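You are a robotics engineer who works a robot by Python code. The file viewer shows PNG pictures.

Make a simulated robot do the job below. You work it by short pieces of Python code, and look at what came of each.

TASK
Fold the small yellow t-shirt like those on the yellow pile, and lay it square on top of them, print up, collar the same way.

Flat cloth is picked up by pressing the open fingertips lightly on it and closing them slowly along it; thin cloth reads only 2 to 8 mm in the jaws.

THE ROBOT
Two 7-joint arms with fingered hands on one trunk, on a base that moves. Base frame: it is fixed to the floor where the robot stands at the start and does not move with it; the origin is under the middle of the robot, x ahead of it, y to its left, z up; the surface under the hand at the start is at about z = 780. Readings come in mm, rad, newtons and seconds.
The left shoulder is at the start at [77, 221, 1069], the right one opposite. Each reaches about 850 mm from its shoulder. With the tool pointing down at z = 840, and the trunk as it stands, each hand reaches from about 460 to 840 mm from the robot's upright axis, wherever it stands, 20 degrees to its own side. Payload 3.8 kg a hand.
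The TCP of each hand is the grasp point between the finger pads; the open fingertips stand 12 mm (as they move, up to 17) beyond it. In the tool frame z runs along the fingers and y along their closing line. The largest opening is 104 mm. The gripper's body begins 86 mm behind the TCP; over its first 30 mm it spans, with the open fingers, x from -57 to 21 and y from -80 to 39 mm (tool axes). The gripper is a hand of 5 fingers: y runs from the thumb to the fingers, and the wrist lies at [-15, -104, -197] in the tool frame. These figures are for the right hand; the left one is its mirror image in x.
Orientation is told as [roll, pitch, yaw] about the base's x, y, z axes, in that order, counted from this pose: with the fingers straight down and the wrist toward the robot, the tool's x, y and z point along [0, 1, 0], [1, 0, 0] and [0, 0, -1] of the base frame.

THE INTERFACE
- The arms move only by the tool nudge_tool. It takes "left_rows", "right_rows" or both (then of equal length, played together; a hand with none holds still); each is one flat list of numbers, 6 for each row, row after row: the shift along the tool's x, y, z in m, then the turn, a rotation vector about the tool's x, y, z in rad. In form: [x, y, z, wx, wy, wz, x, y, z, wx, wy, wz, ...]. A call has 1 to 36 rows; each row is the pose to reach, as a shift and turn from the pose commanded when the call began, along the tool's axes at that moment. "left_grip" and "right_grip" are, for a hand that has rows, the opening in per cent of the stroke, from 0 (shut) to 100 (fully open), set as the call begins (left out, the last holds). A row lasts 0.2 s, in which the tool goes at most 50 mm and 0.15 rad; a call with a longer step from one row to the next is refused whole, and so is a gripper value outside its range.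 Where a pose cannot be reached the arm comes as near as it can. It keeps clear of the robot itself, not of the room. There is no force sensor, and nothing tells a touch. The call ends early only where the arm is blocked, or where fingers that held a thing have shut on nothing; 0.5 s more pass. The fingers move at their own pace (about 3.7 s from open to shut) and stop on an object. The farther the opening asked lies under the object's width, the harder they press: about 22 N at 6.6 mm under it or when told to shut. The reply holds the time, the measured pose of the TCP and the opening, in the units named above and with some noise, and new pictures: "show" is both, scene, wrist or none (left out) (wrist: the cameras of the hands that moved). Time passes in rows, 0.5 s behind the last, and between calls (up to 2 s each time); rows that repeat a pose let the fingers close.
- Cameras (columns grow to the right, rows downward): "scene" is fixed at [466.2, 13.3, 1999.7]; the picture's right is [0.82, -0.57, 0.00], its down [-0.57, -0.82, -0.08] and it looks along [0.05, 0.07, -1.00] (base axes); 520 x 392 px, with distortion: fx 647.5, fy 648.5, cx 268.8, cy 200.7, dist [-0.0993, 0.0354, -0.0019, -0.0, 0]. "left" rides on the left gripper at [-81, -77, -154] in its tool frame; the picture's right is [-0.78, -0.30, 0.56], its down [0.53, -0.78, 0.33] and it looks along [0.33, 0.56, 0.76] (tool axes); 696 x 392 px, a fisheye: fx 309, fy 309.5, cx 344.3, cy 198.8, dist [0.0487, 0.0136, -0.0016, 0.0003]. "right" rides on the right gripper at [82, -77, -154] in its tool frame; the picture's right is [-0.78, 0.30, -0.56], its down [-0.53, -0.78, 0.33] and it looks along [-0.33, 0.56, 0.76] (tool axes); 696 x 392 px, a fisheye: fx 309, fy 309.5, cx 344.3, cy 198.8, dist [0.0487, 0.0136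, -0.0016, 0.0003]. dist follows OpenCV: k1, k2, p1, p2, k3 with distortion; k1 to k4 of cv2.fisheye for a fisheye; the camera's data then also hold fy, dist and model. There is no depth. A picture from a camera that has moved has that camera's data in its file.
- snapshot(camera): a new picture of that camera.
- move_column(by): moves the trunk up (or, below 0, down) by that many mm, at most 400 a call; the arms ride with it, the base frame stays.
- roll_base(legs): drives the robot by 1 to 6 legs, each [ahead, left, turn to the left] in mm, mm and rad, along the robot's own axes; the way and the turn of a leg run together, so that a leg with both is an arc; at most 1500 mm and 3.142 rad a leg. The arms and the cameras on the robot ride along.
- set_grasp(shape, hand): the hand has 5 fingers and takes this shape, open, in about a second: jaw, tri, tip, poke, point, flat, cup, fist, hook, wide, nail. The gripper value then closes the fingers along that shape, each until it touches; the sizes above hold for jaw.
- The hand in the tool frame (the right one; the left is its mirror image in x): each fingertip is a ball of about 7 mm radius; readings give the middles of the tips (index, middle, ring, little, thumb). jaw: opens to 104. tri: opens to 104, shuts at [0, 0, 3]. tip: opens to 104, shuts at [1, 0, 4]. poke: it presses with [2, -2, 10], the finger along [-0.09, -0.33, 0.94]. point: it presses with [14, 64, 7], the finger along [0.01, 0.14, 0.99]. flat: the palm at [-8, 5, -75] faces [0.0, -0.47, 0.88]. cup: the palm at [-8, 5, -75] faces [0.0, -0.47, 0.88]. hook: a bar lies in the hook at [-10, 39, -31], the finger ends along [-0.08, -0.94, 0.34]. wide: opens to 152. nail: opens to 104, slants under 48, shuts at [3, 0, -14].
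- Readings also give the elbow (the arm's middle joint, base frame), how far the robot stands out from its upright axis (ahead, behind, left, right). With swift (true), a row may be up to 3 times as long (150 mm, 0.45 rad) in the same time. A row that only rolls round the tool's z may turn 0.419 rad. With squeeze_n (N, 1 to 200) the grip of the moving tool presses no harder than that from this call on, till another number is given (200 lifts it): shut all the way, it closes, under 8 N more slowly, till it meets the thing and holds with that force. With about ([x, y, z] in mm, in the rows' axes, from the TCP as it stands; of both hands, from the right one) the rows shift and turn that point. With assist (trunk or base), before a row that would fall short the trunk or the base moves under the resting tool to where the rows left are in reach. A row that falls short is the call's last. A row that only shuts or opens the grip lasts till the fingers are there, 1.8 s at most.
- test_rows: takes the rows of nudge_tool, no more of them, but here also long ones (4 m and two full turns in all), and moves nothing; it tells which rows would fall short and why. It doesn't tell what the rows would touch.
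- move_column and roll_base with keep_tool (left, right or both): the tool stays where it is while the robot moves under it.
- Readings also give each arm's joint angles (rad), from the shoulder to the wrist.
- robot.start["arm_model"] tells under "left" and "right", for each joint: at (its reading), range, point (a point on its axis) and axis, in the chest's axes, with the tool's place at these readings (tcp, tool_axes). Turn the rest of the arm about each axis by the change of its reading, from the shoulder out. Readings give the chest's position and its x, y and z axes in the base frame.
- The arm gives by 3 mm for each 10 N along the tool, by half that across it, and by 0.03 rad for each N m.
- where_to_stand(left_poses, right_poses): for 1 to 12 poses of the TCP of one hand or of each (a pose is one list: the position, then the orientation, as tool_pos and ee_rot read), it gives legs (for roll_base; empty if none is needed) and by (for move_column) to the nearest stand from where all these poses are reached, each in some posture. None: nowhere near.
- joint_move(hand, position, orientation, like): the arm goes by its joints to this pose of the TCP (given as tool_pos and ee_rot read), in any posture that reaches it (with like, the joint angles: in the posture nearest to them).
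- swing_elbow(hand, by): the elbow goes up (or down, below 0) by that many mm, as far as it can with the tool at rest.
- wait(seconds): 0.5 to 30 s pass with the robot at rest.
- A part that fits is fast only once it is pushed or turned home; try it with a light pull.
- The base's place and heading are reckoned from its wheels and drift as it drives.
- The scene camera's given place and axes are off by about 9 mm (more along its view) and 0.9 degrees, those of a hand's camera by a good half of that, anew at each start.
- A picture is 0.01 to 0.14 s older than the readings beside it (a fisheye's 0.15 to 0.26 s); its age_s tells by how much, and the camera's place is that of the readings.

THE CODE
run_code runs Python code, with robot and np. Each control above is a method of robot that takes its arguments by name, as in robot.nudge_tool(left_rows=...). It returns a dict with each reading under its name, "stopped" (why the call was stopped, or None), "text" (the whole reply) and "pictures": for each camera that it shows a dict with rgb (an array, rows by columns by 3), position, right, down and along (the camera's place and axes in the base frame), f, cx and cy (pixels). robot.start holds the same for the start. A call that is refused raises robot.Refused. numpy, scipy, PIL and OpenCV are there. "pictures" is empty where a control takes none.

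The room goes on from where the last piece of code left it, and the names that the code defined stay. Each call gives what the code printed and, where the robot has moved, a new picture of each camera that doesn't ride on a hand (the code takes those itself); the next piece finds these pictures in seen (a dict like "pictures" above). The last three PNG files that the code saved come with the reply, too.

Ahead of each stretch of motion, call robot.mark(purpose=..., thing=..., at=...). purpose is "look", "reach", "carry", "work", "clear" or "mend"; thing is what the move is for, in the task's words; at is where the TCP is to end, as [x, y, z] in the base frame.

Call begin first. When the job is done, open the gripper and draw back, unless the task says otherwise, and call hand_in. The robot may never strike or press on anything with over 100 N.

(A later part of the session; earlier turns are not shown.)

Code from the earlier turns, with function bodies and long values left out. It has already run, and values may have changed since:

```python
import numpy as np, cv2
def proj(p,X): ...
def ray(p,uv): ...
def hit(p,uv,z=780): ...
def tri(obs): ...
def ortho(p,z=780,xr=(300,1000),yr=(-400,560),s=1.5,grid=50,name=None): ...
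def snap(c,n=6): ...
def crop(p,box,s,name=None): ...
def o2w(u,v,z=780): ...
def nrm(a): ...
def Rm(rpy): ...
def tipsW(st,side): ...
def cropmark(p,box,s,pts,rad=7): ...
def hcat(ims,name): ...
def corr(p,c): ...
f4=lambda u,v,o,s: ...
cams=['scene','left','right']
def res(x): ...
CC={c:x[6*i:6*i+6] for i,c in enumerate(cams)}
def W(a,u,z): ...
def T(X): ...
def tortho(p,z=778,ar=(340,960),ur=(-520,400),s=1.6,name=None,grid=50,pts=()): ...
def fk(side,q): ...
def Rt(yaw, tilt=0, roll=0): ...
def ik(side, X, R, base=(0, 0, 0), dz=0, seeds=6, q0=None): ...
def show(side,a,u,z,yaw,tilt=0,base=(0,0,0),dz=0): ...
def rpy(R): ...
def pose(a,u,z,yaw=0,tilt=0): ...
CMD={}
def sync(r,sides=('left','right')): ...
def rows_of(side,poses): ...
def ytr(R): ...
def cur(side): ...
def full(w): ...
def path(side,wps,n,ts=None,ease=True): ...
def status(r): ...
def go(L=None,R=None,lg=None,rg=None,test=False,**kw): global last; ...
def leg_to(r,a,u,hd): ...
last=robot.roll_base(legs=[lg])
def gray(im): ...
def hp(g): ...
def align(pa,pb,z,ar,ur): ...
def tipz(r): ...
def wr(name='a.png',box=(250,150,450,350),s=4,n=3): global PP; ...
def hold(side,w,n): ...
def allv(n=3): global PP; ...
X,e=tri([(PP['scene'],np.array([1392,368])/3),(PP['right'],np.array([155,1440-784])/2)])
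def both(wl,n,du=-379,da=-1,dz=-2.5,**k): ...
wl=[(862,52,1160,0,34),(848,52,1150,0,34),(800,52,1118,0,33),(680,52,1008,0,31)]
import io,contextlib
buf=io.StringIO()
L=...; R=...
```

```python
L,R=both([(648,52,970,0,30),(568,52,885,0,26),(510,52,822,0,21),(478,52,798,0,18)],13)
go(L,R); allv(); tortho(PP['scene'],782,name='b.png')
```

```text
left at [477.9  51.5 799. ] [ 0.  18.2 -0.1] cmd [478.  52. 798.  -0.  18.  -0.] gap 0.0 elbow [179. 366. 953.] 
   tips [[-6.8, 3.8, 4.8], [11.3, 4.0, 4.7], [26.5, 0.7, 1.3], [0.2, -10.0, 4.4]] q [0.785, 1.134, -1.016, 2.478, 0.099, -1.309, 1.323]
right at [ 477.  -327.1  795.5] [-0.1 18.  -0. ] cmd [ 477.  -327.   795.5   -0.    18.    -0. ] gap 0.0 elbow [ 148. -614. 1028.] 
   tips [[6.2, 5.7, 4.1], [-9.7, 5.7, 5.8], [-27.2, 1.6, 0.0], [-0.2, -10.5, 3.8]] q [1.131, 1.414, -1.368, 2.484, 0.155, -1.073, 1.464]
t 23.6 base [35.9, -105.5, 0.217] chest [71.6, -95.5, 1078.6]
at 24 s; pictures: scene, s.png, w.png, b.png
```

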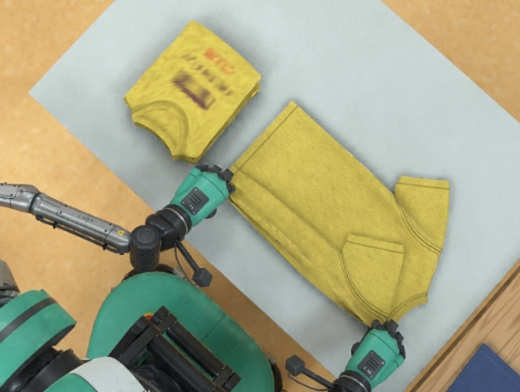

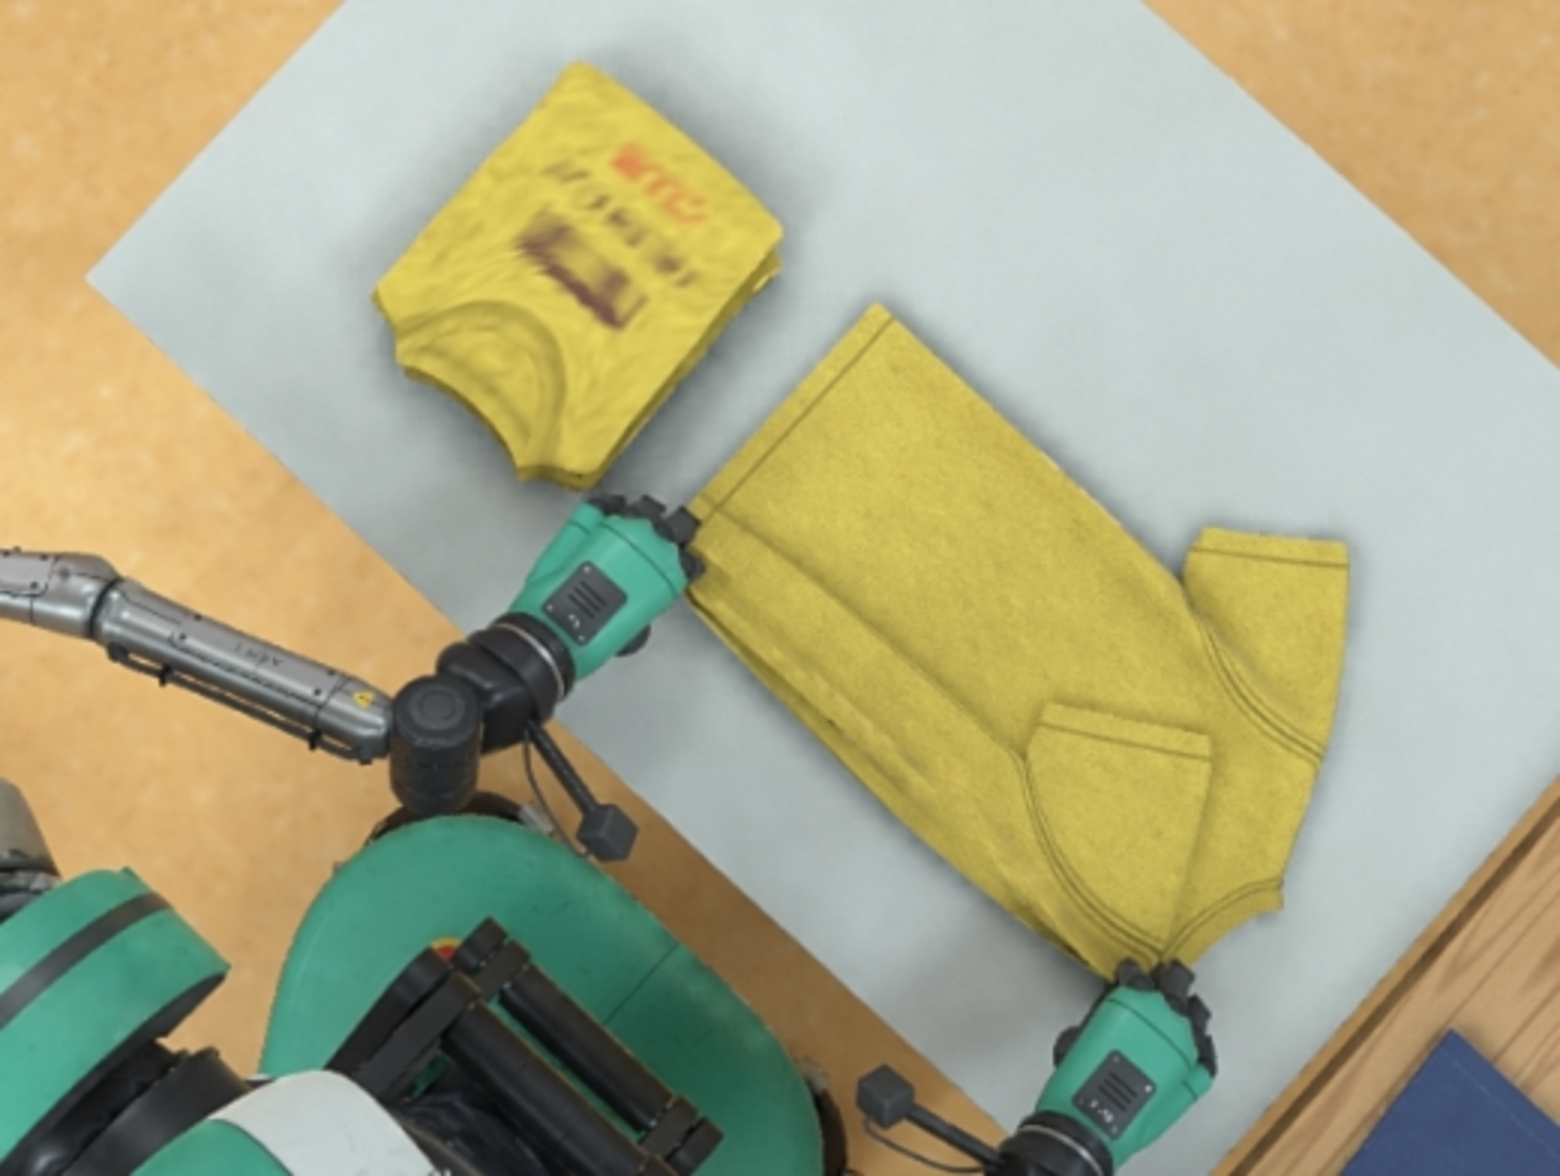

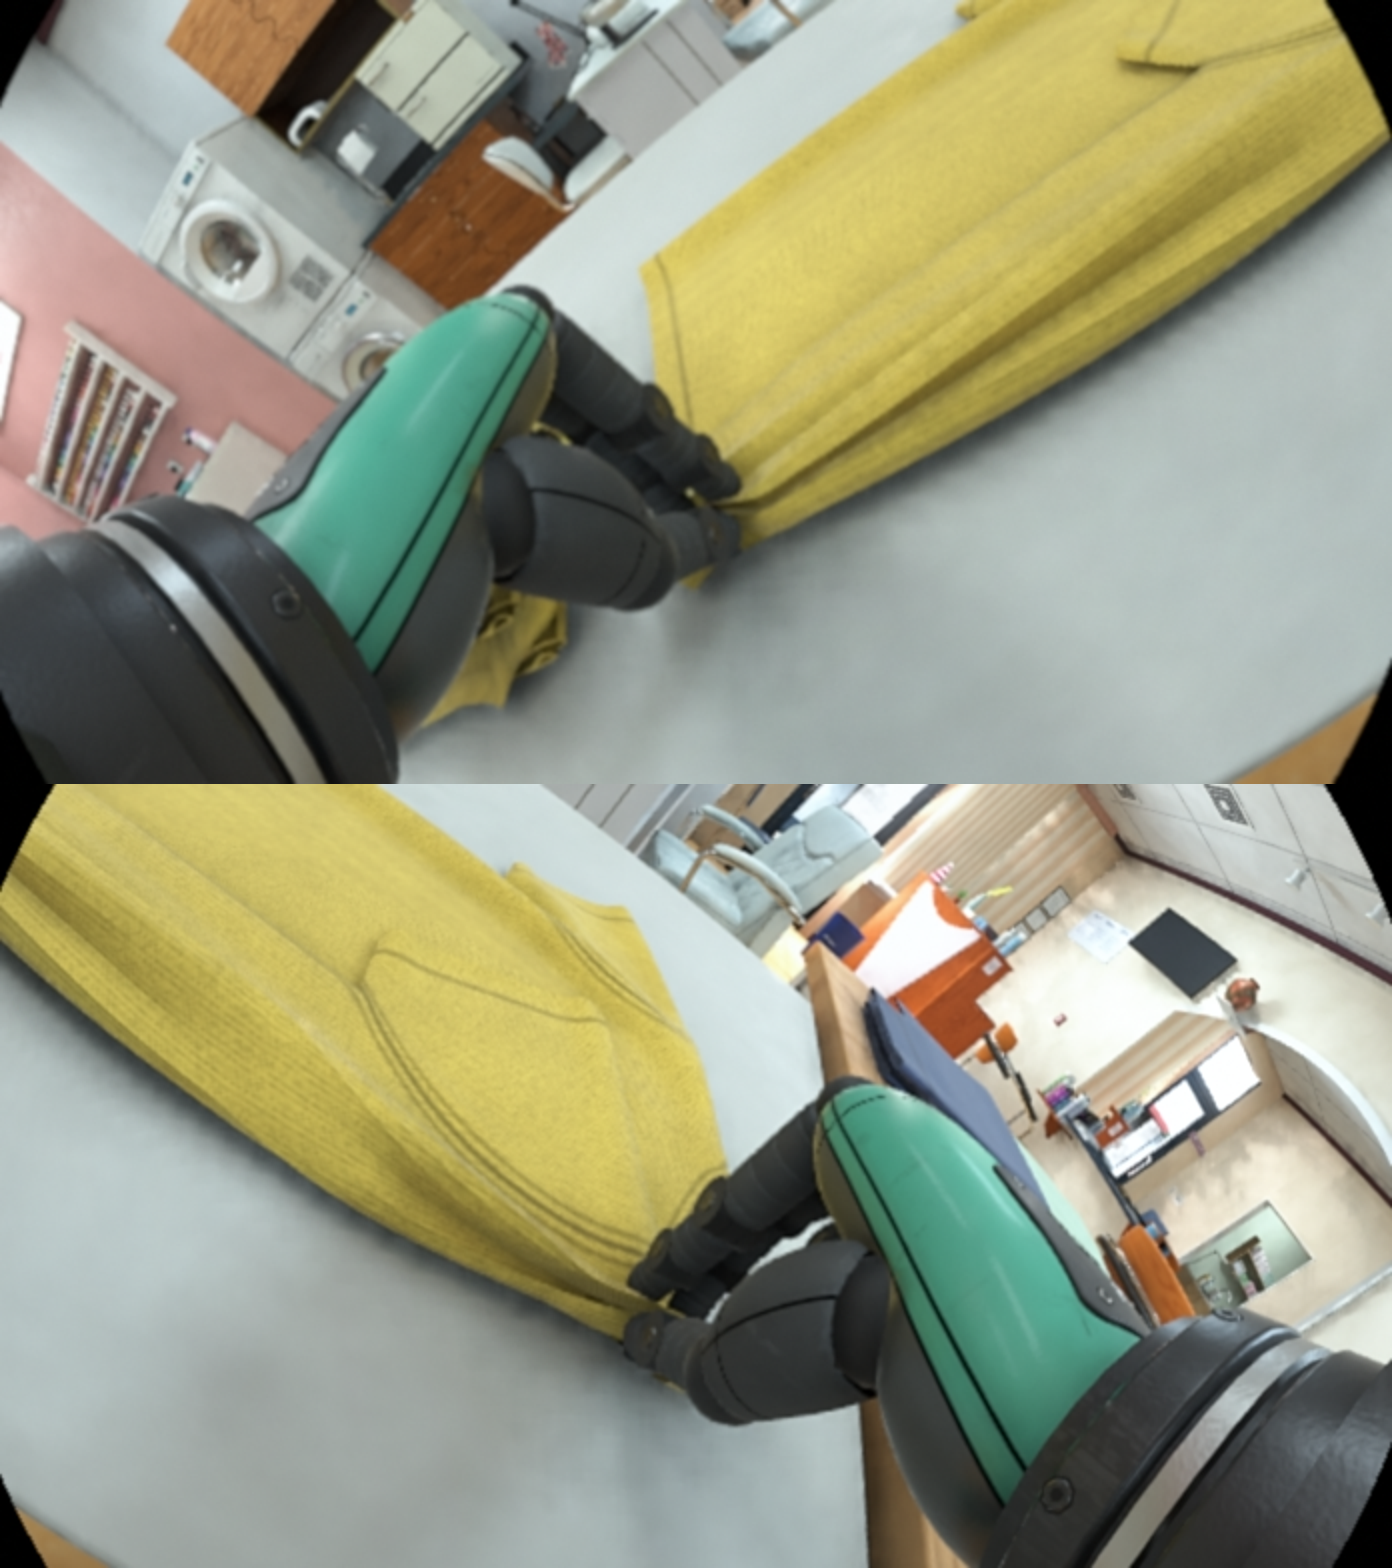

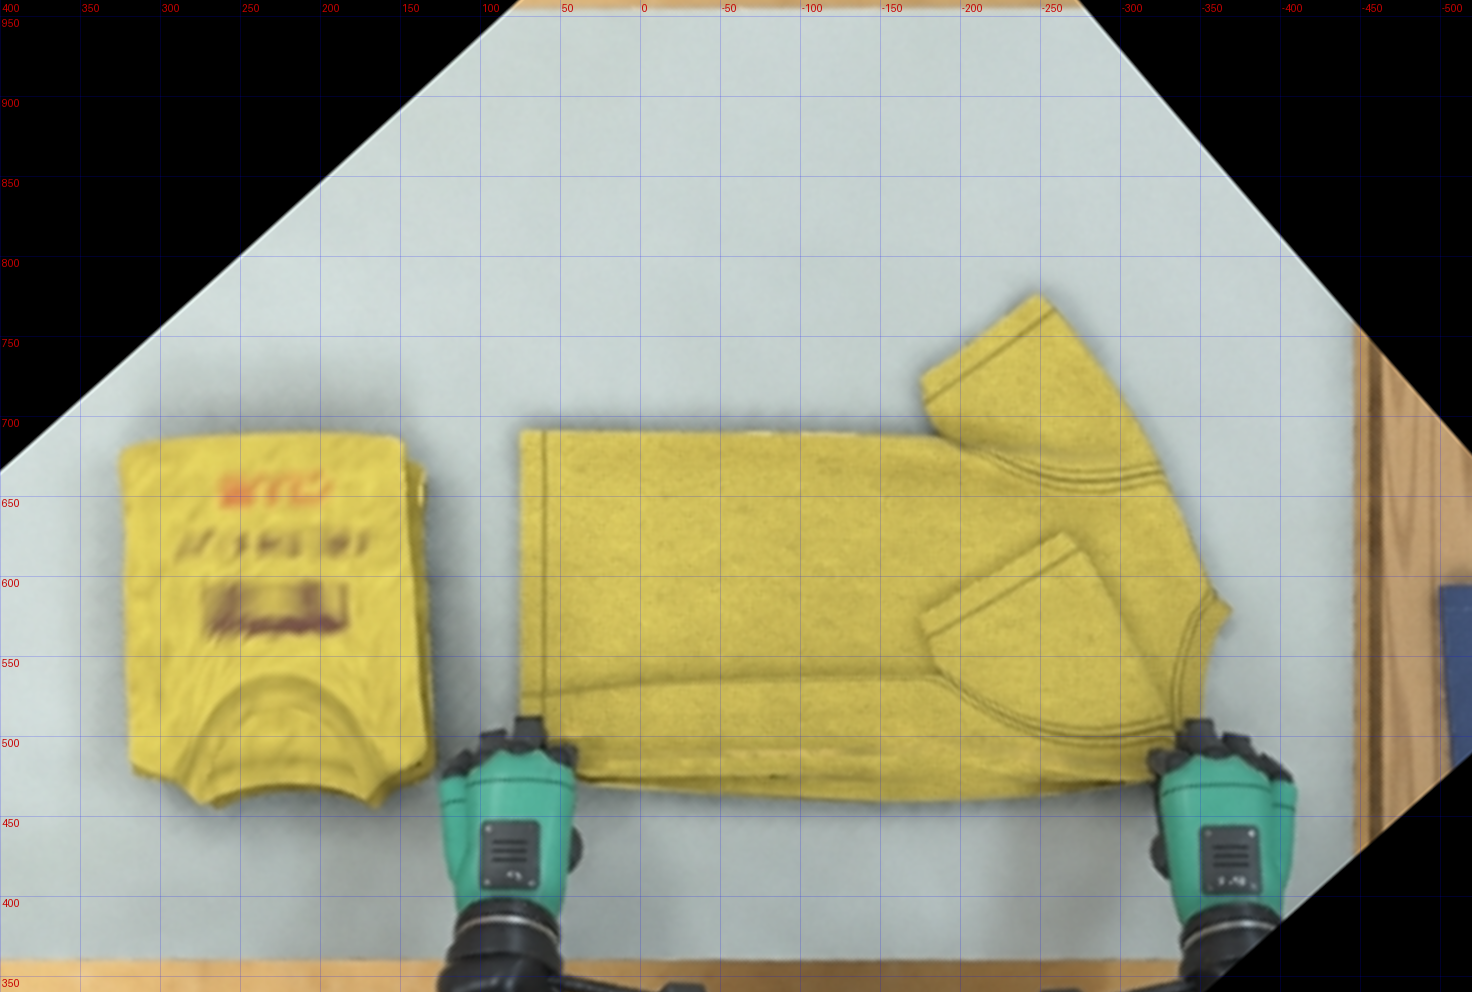

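```python
robot.mark(purpose='clear',thing='small yellow t-shirt',at=[float(v) for v in W(520,58,900)])
L,R=both([(464,52,799,0,10)],6,ease=False)
sv=dict(CMD); CMD['left']=L[-1]; CMD['right']=R[-1]
L2=path('left',[(464,54,830,0,6),(530,62,905,0,0)],7); R2=path('right',[(463,-329,828,0,6),(530,-325,905,0,0)],7)
CMD.update(sv)
go(L+L2,R+R2,lg=42,rg=42); allv(); tortho(PP['scene'],782,(400,850),(-420,150),2.6,name='b.png',grid=25)
```

```text
left at [529.6  61.5 905.1] [-0.1 -0.   0. ] cmd [530.  62. 905.   0.  -0.   0.] gap 43.7 elbow [259. 332. 977.] 
   tips [[-6.1, 29.0, 4.5], [11.2, 29.5, 3.7], [28.4, 28.8, -0.4], [-0.3, -29.8, 2.8]] q [1.197, 0.923, -0.803, 2.182, 0.852, -1.632, 0.953]
right at [ 529.7 -324.6  905.6] [-0.1 -0.1  0.1] cmd [ 530. -325.  905.    0.   -0.    0.] gap 44.7 elbow [ 220. -590. 1043.] 
   tips [[6.0, 29.3, 4.3], [-10.7, 29.0, 3.6], [-27.1, 28.5, 1.6], [-0.2, -29.5, 2.7]] q [1.515, 1.18, -1.152, 2.182, 1.037, -1.384, 0.976]
t 26.8 base [35.8, -105.5, 0.217] chest [71.3, -95.9, 1079.5]
at 27 s; pictures: scene, s.png, w.png, b.png
```

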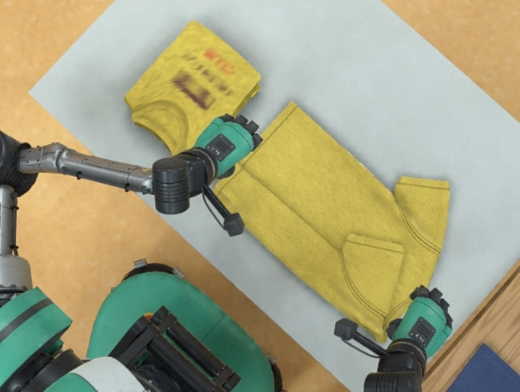

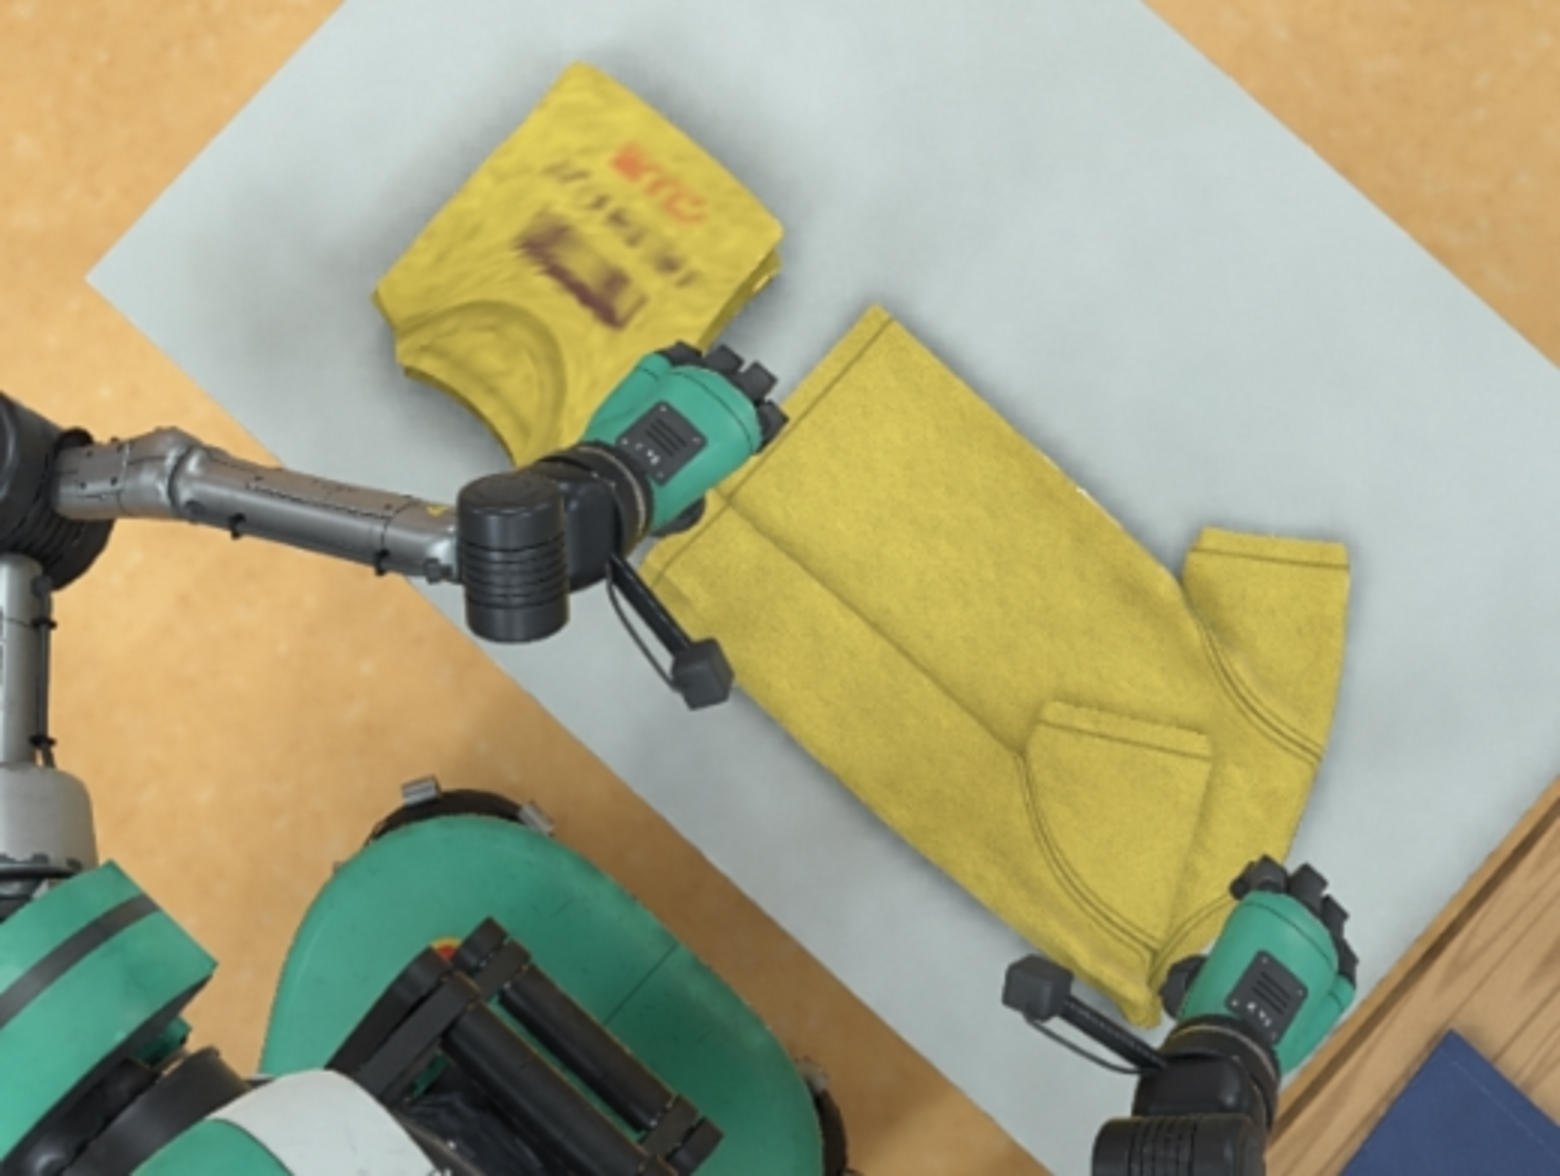

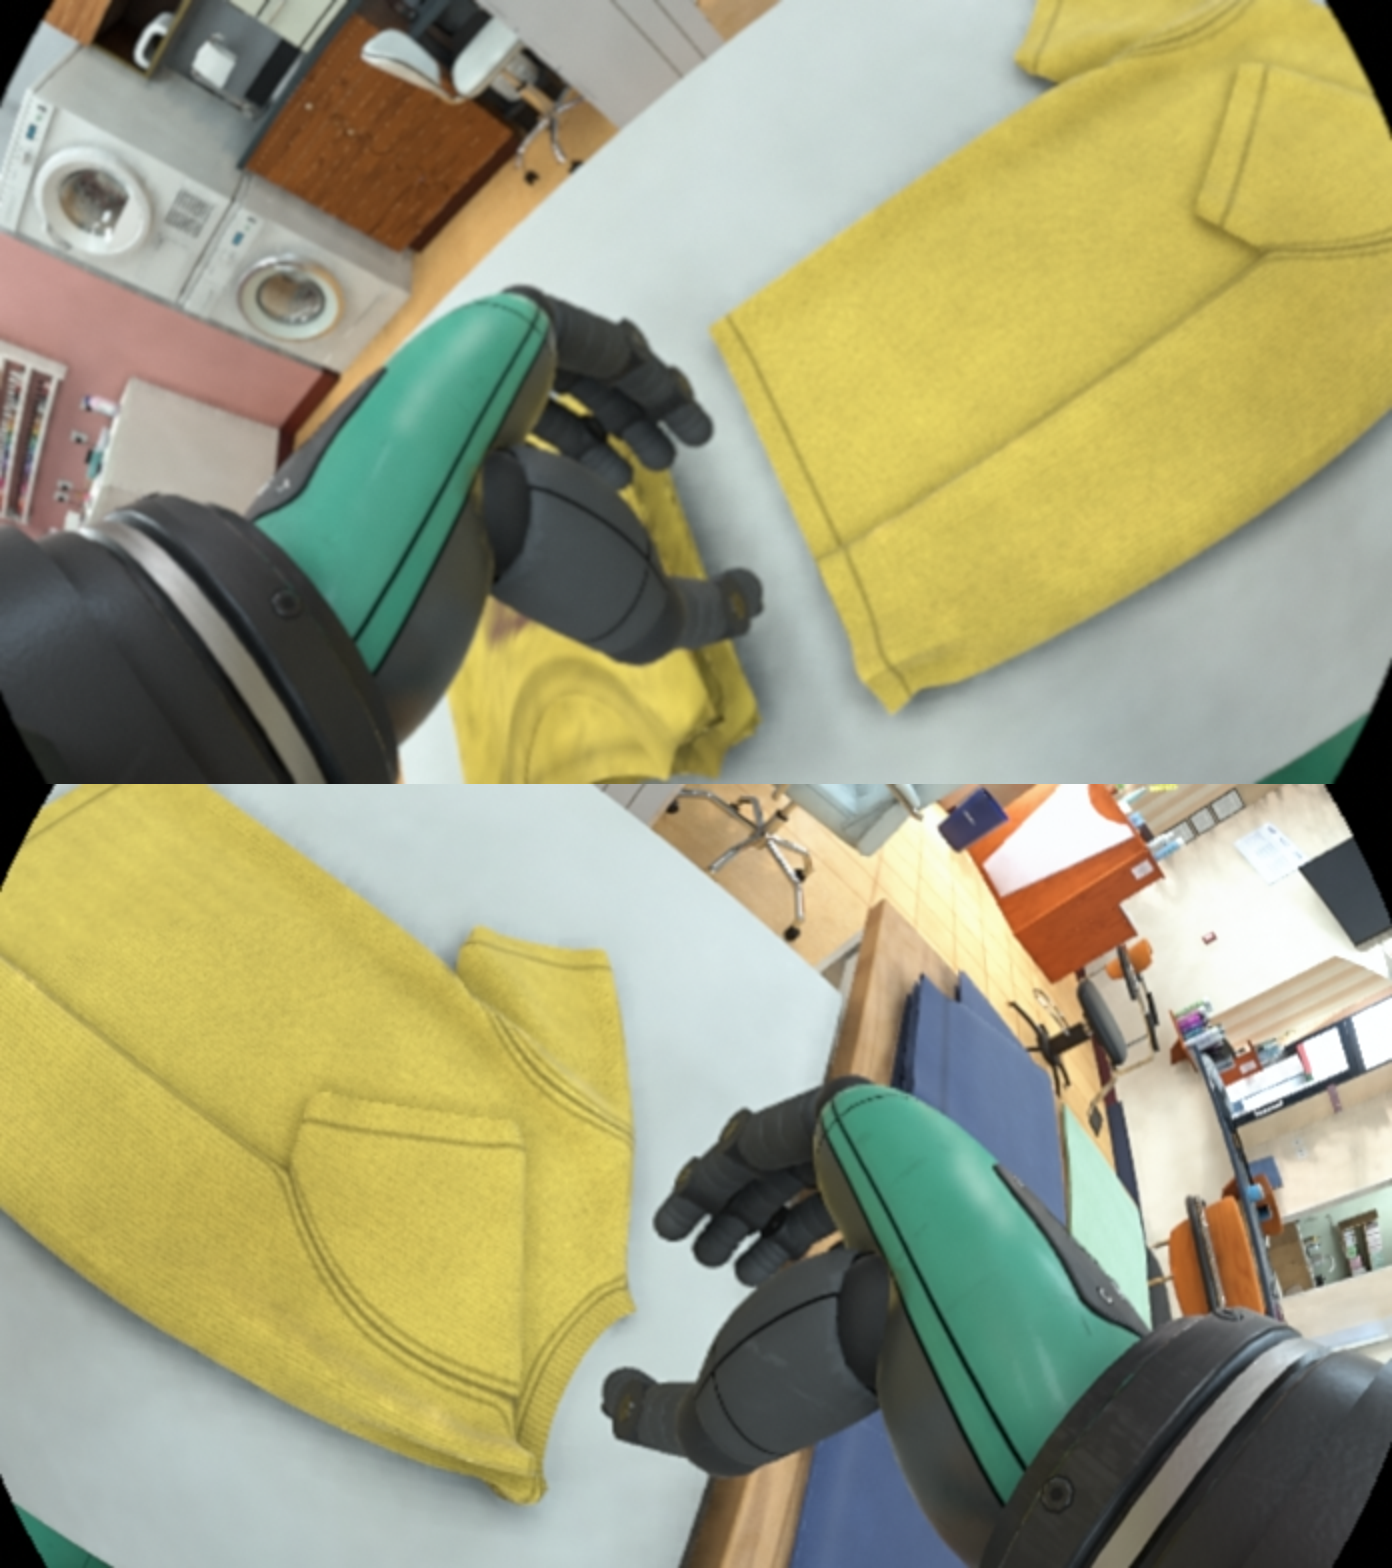

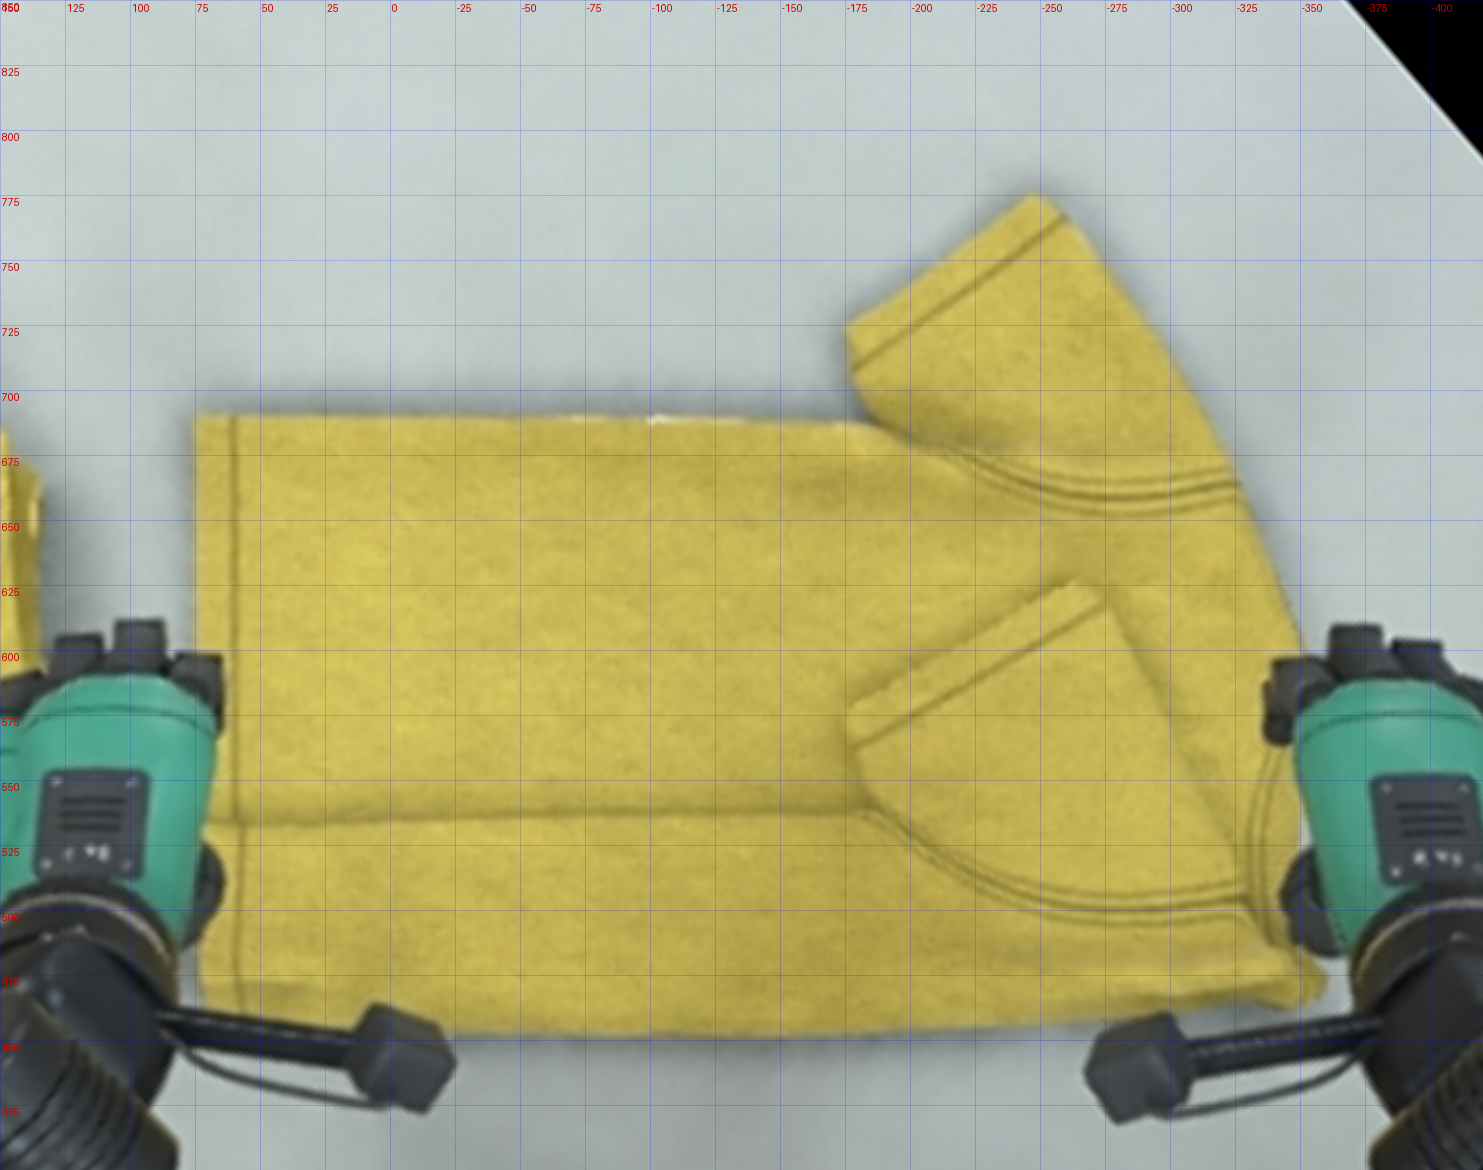

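```python
robot.mark(purpose='reach',thing='small yellow t-shirt',at=[float(v) for v in W(668,52,789)])
L=path('left',[(640,54,865),(668,52,812)],9); R=path('right',[(700,-260,865),(743,-247,810)],9)
go(L,R,lg=29,rg=31)
PP={c:corr(snap(c,3),CC[c]) for c in cams}
def gp(side): return [T(t) for t in tipsW(last,side)[[0,1,2,4]]]
hcat([tortho(PP['left'],782,(580,800),(-80,120),3.5,pts=gp('left'),grid=20),tortho(PP['right'],780,(600,820),(-340,-140),3.5,pts=gp('right'),grid=20)],'b.png')
wr()
```

```text
left at [668.   51.8 811.8] [-0.1  0.1  0. ] cmd [668.  52. 812.   0.  -0.   0.] gap 29.1 elbow [308. 265. 948.] 
   tips [[-6.5, 22.3, 4.4], [11.4, 21.7, 4.3], [28.2, 22.5, -0.7], [0.0, -22.8, 2.8]] q [1.23, 0.635, -0.949, 1.573, 0.67, -1.314, 0.747]
right at [ 742.6 -247.6  810. ] [ 0.2 -0.   0. ] cmd [ 743. -247.  810.    0.   -0.    0.] gap 31.8 elbow [ 356. -432. 1006.] 
   tips [[5.6, 23.3, 4.0], [-10.9, 23.7, 4.1], [-27.1, 23.0, 0.2], [0.1, -23.5, 2.3]] q [1.545, 0.447, -1.304, 1.11, 0.887, -1.087, 0.717]
t 29.1 base [35.8, -105.5, 0.217] chest [71.7, -95.7, 1078.5]
at 29 s; pictures: scene, b.png, a.png
```

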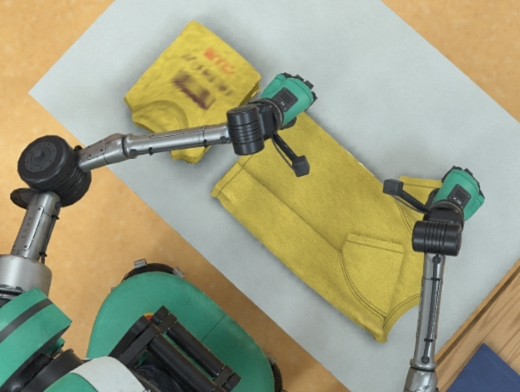

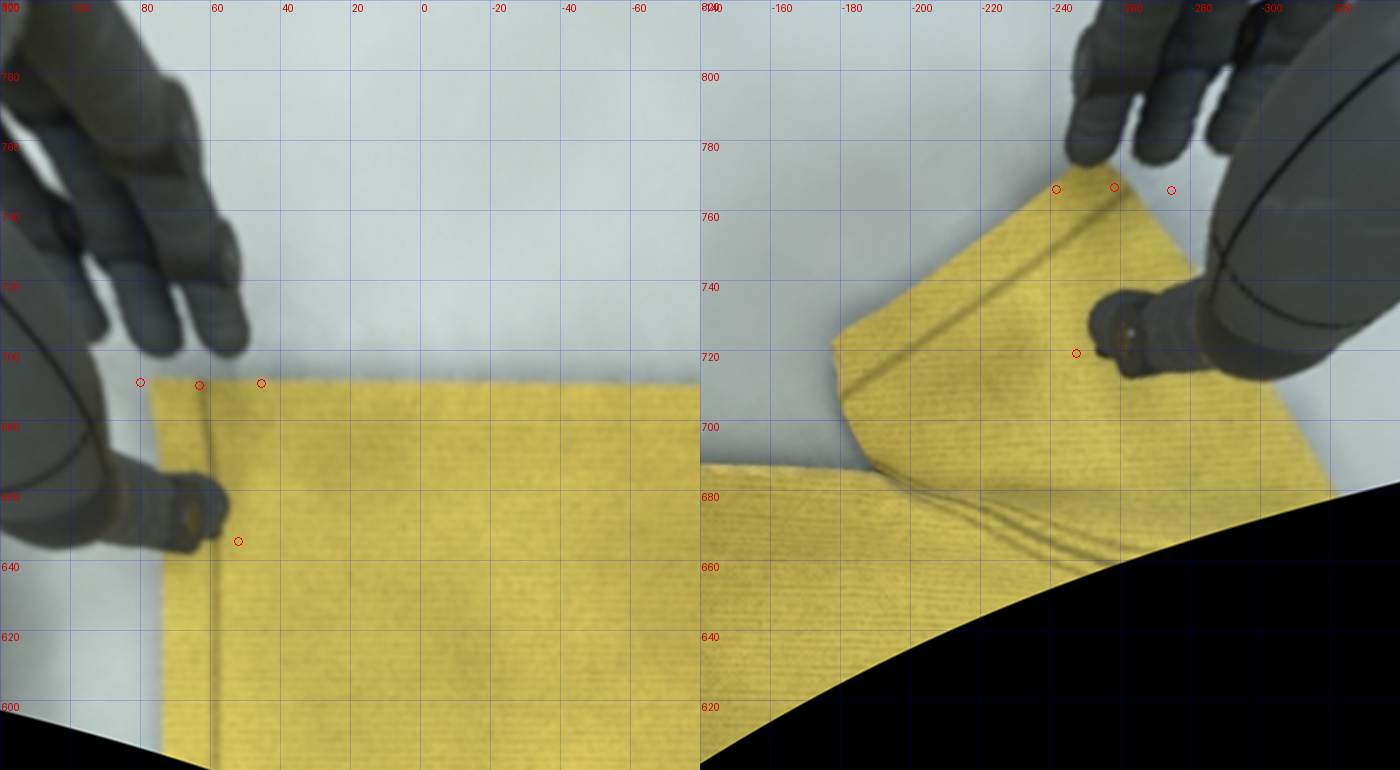

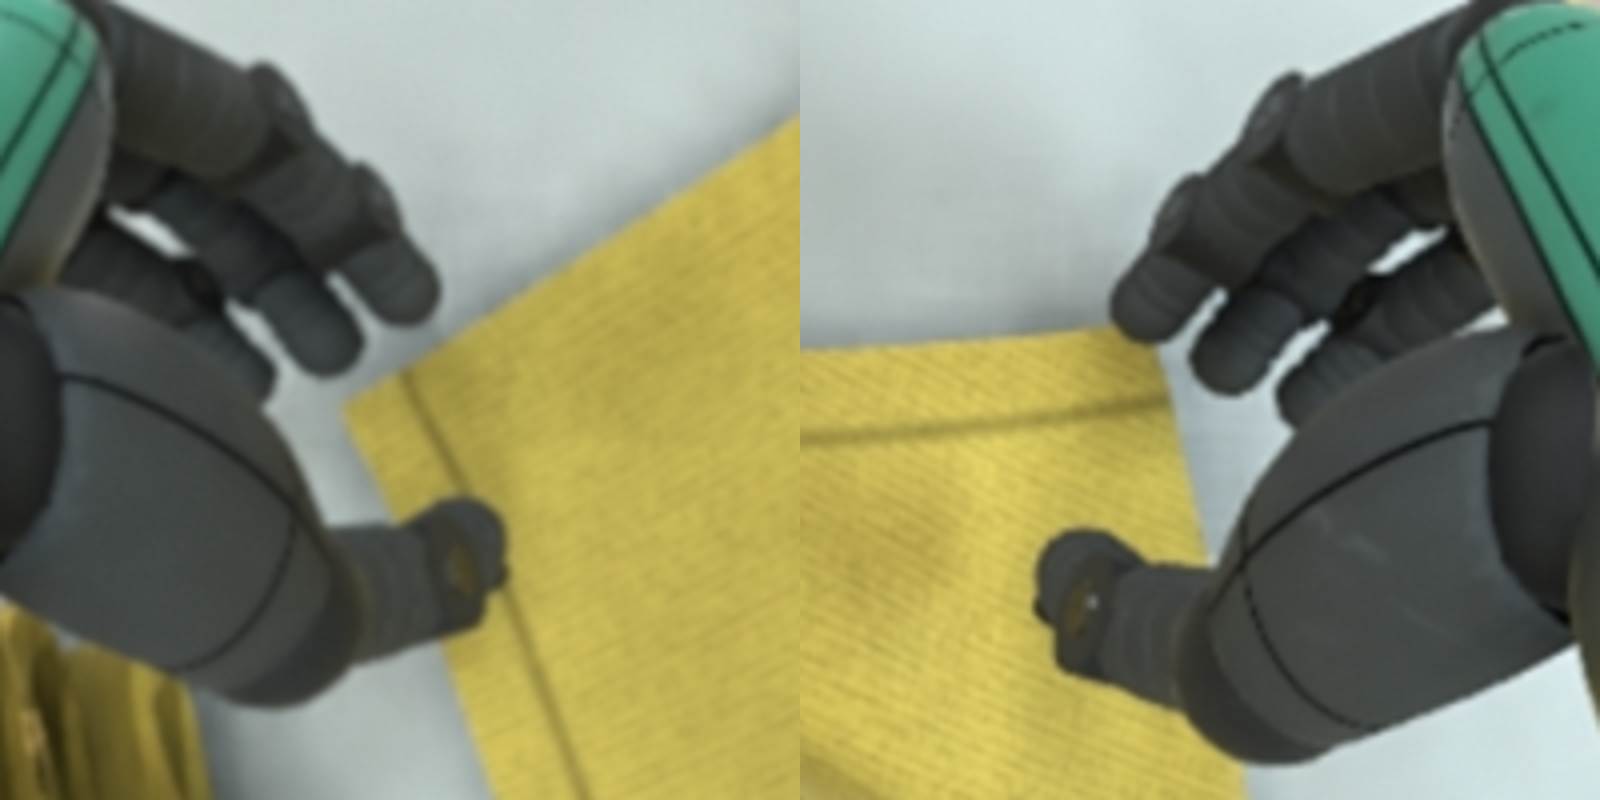

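```python
go(path('left',[(667,53,787.8,0,1.5)],3),path('right',[(742,-246,785.5,0,1.5)],3)); tipz(last)
go(path('left',[(657,53,788.3,0,1.5)],6,ease=False)+hold('left',(657,53,788.3,0,1.5),2),path('right',[(731,-246,786,0,1.5)],6,ease=False)+hold('right',(731,-246,786,0,1.5),2),lg=0,rg=0); tipz(last)
wr(); tortho(PP['scene'],782,(400,850),(-420,150),2.6,name='b.png',grid=25)
```

```text
left at [665.7  52.4 791.2] [-0.1  1.4  0.1] cmd [667.   53.  787.8   0.    1.5  -0. ] gap 29.3 elbow [300. 267. 939.] 
   tips [[-6.5, 22.3, 4.4], [11.4, 21.7, 4.3], [28.2, 22.5, -0.7], [0.1, -21.8, 2.3]] q [1.183, 0.644, -0.962, 1.581, 0.621, -1.262, 0.771]
right at [ 741.  -246.   788.5] [ 0.1  1.7 -0. ] cmd [ 742.  -246.   785.5    0.     1.5   -0. ] gap 31.9 elbow [ 351. -434.  995.] 
   tips [[5.6, 23.3, 4.0], [-10.9, 23.7, 4.1], [-27.1, 23.0, 0.2], [0.1, -23.5, 2.3]] q [1.501, 0.454, -1.314, 1.127, 0.829, -1.033, 0.761]
t 30.2 base [35.8, -105.5, 0.217] chest [70.4, -96.1, 1079.1]
tip bottoms {'left': [780.3, 780.5, 785.5, 781.4], 'right': [778.2, 778.1, 782.0, 778.5]}
left at [656.8  52.1 791.5] [-0.1  1.5  0.1] cmd [657.   53.  788.3   0.    1.5  -0. ] gap 0.0 elbow [295. 273. 937.] 
   tips [[-7.4, 4.1, 4.1], [9.8, 3.8, 3.6], [28.1, 0.4, 1.0], [1.1, -9.7, 4.6]] q [1.168, 0.667, -0.958, 1.63, 0.618, -1.274, 0.791]
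right at [ 730.5 -245.3  788.6] [0.2 1.7 0. ] cmd [ 731.  -246.   786.     0.     1.5   -0. ] gap 0.0 elbow [ 347. -443.  993.] 
   tips [[5.8, 4.3, 4.5], [-10.8, 3.7, 4.4], [-26.8, 0.4, 1.2], [-0.9, -6.9, 3.5]] q [1.491, 0.489, -1.314, 1.201, 0.813, -1.054, 0.794]
t 32.3 base [35.8, -105.5, 0.217] chest [70.5, -96.0, 1078.8]
tip bottoms {'left': [780.5, 781.0, 783.6, 779.7], 'right': [777.2, 777.3, 780.4, 777.9]}
at 32 s; pictures: scene, a.png, b.png
```

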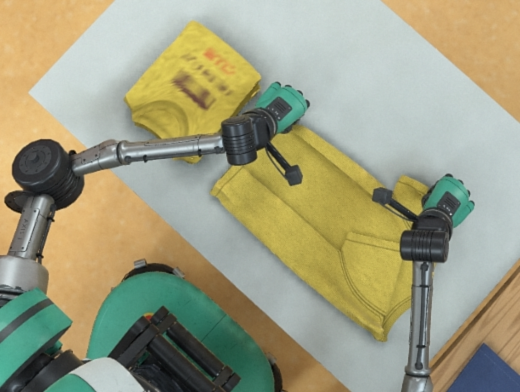

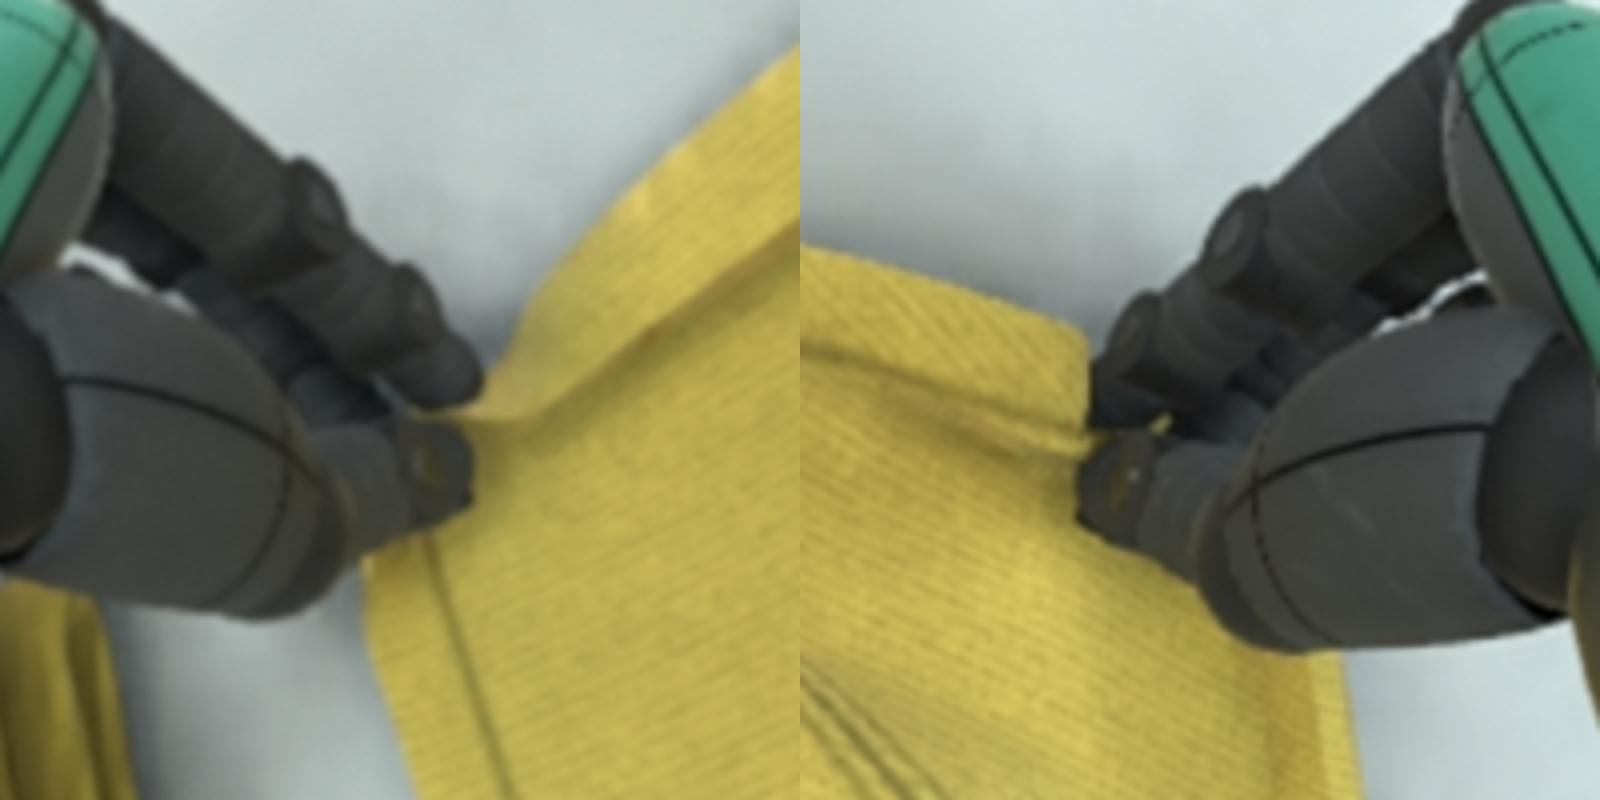

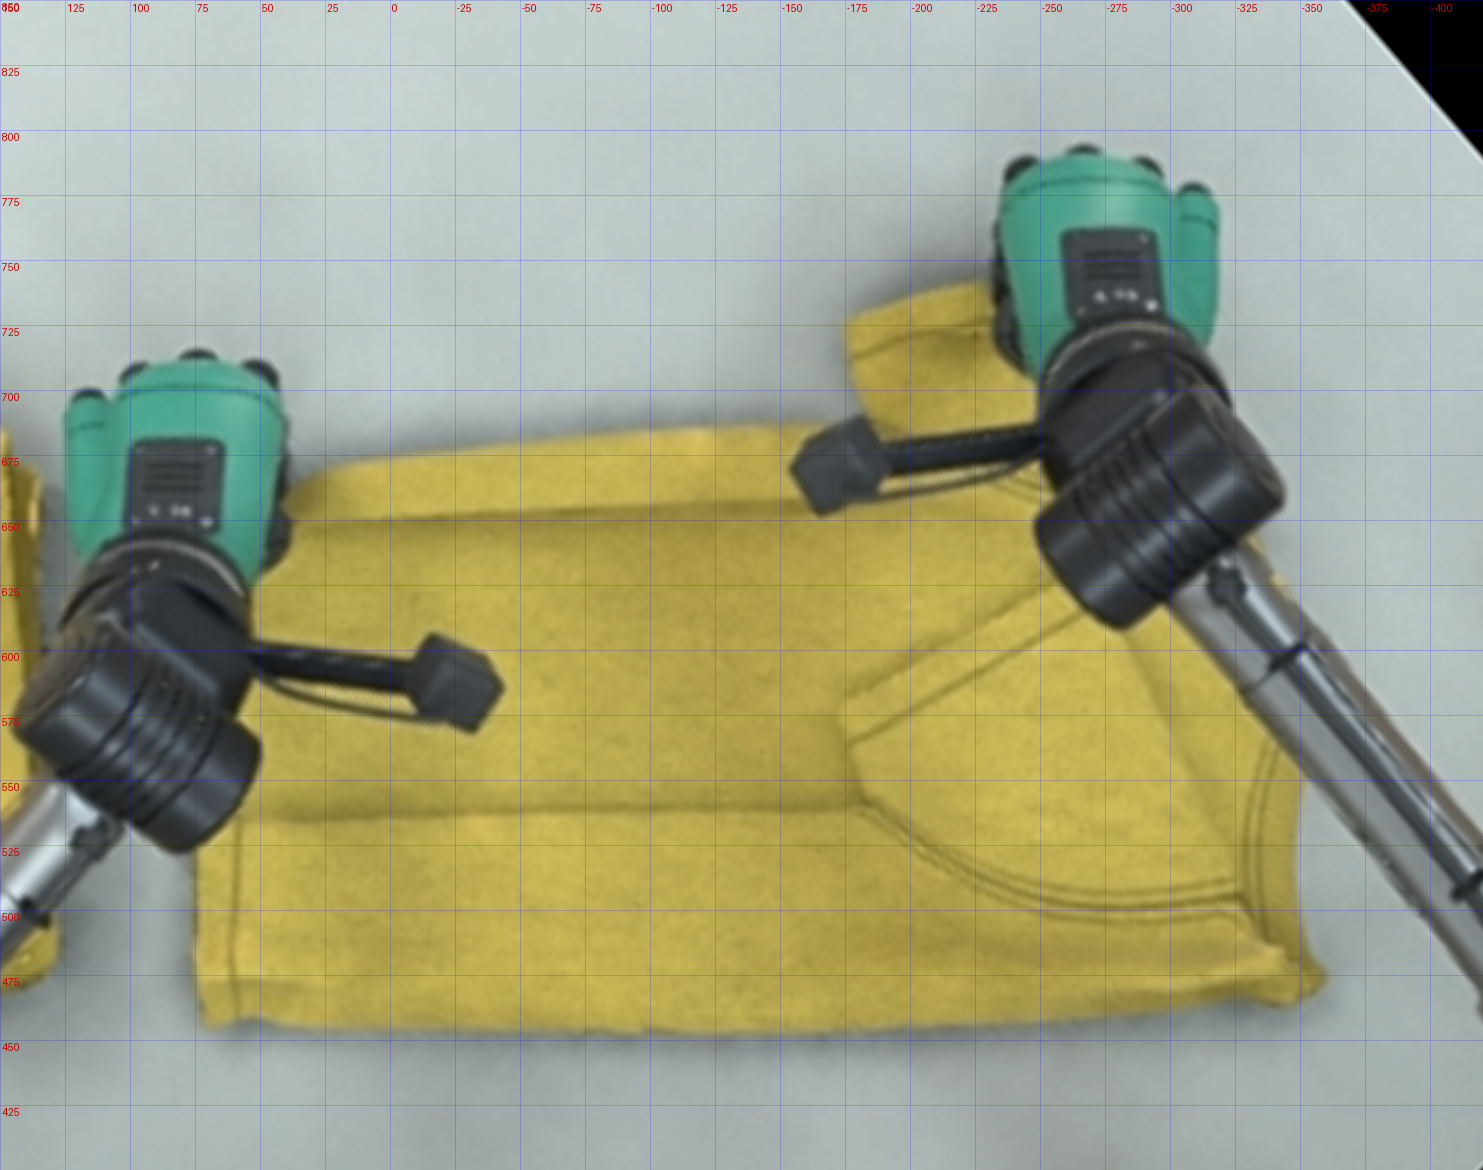

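```python
robot.mark(purpose='work',thing='small yellow t-shirt',at=[float(v) for v in W(512,-246,805)])
ts=[.25,.52,.8,1]
L=path('left',[(650,54,815,0,8),(626,54,836,0,18),(602,54,826,0,26),(594,54,812,0,30)],16,ts=ts)
R=path('right',[(700,-247,842,0,8),(634,-248,888,0,16),(560,-248,860,0,22),(525,-248,825,0,24)],16,ts=ts)
buf=io.StringIO()
with contextlib.redirect_stdout(buf): go(L,R,test=True)
print(buf.getvalue()[:200])
if buf.getvalue().startswith('every row'):
    go(L,R); allv(); tortho(PP['scene'],785,(400,850),(-420,150),2.6,name='b.png',grid=25)
```

```text
every row is in reach
left fingertips at the last pose, as now bent (base frame): [[574.0, 176.0, 810.0], [571.0, 193.0, 811.0], [562.0, 209.0, 811.0], [554.0, 223.0, 824.0], [562.0, 181.0, 804.0]]
ri
left at [593.4  53.8 811.8] [ 0.  29.8  0. ] cmd [594.  54. 812.  -0.  30.  -0.] gap 0.0 elbow [211. 335. 924.] 
   tips [[-6.7, 4.0, 4.5], [8.0, 4.0, 4.5], [28.1, 0.4, 1.0], [0.3, -7.1, 3.9]] q [0.845, 0.951, -0.972, 2.154, -0.054, -1.103, 1.262]
right at [ 524.7 -248.1  825.1] [-0.1 23.6  0.1] cmd [ 525. -248.  825.   -0.   24.    0.] gap 0.0 elbow [ 234. -571.  988.] 
   tips [[5.8, 4.3, 4.5], [-10.8, 3.7, 4.4], [-26.8, 0.4, 1.2], [-0.9, -6.9, 3.5]] q [1.274, 1.059, -1.417, 2.368, 0.117, -1.311, 1.466]
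t 36.2 base [35.8, -105.5, 0.217] chest [72.0, -95.2, 1078.6]
at 36 s; pictures: scene, s.png, w.png, b.png
```

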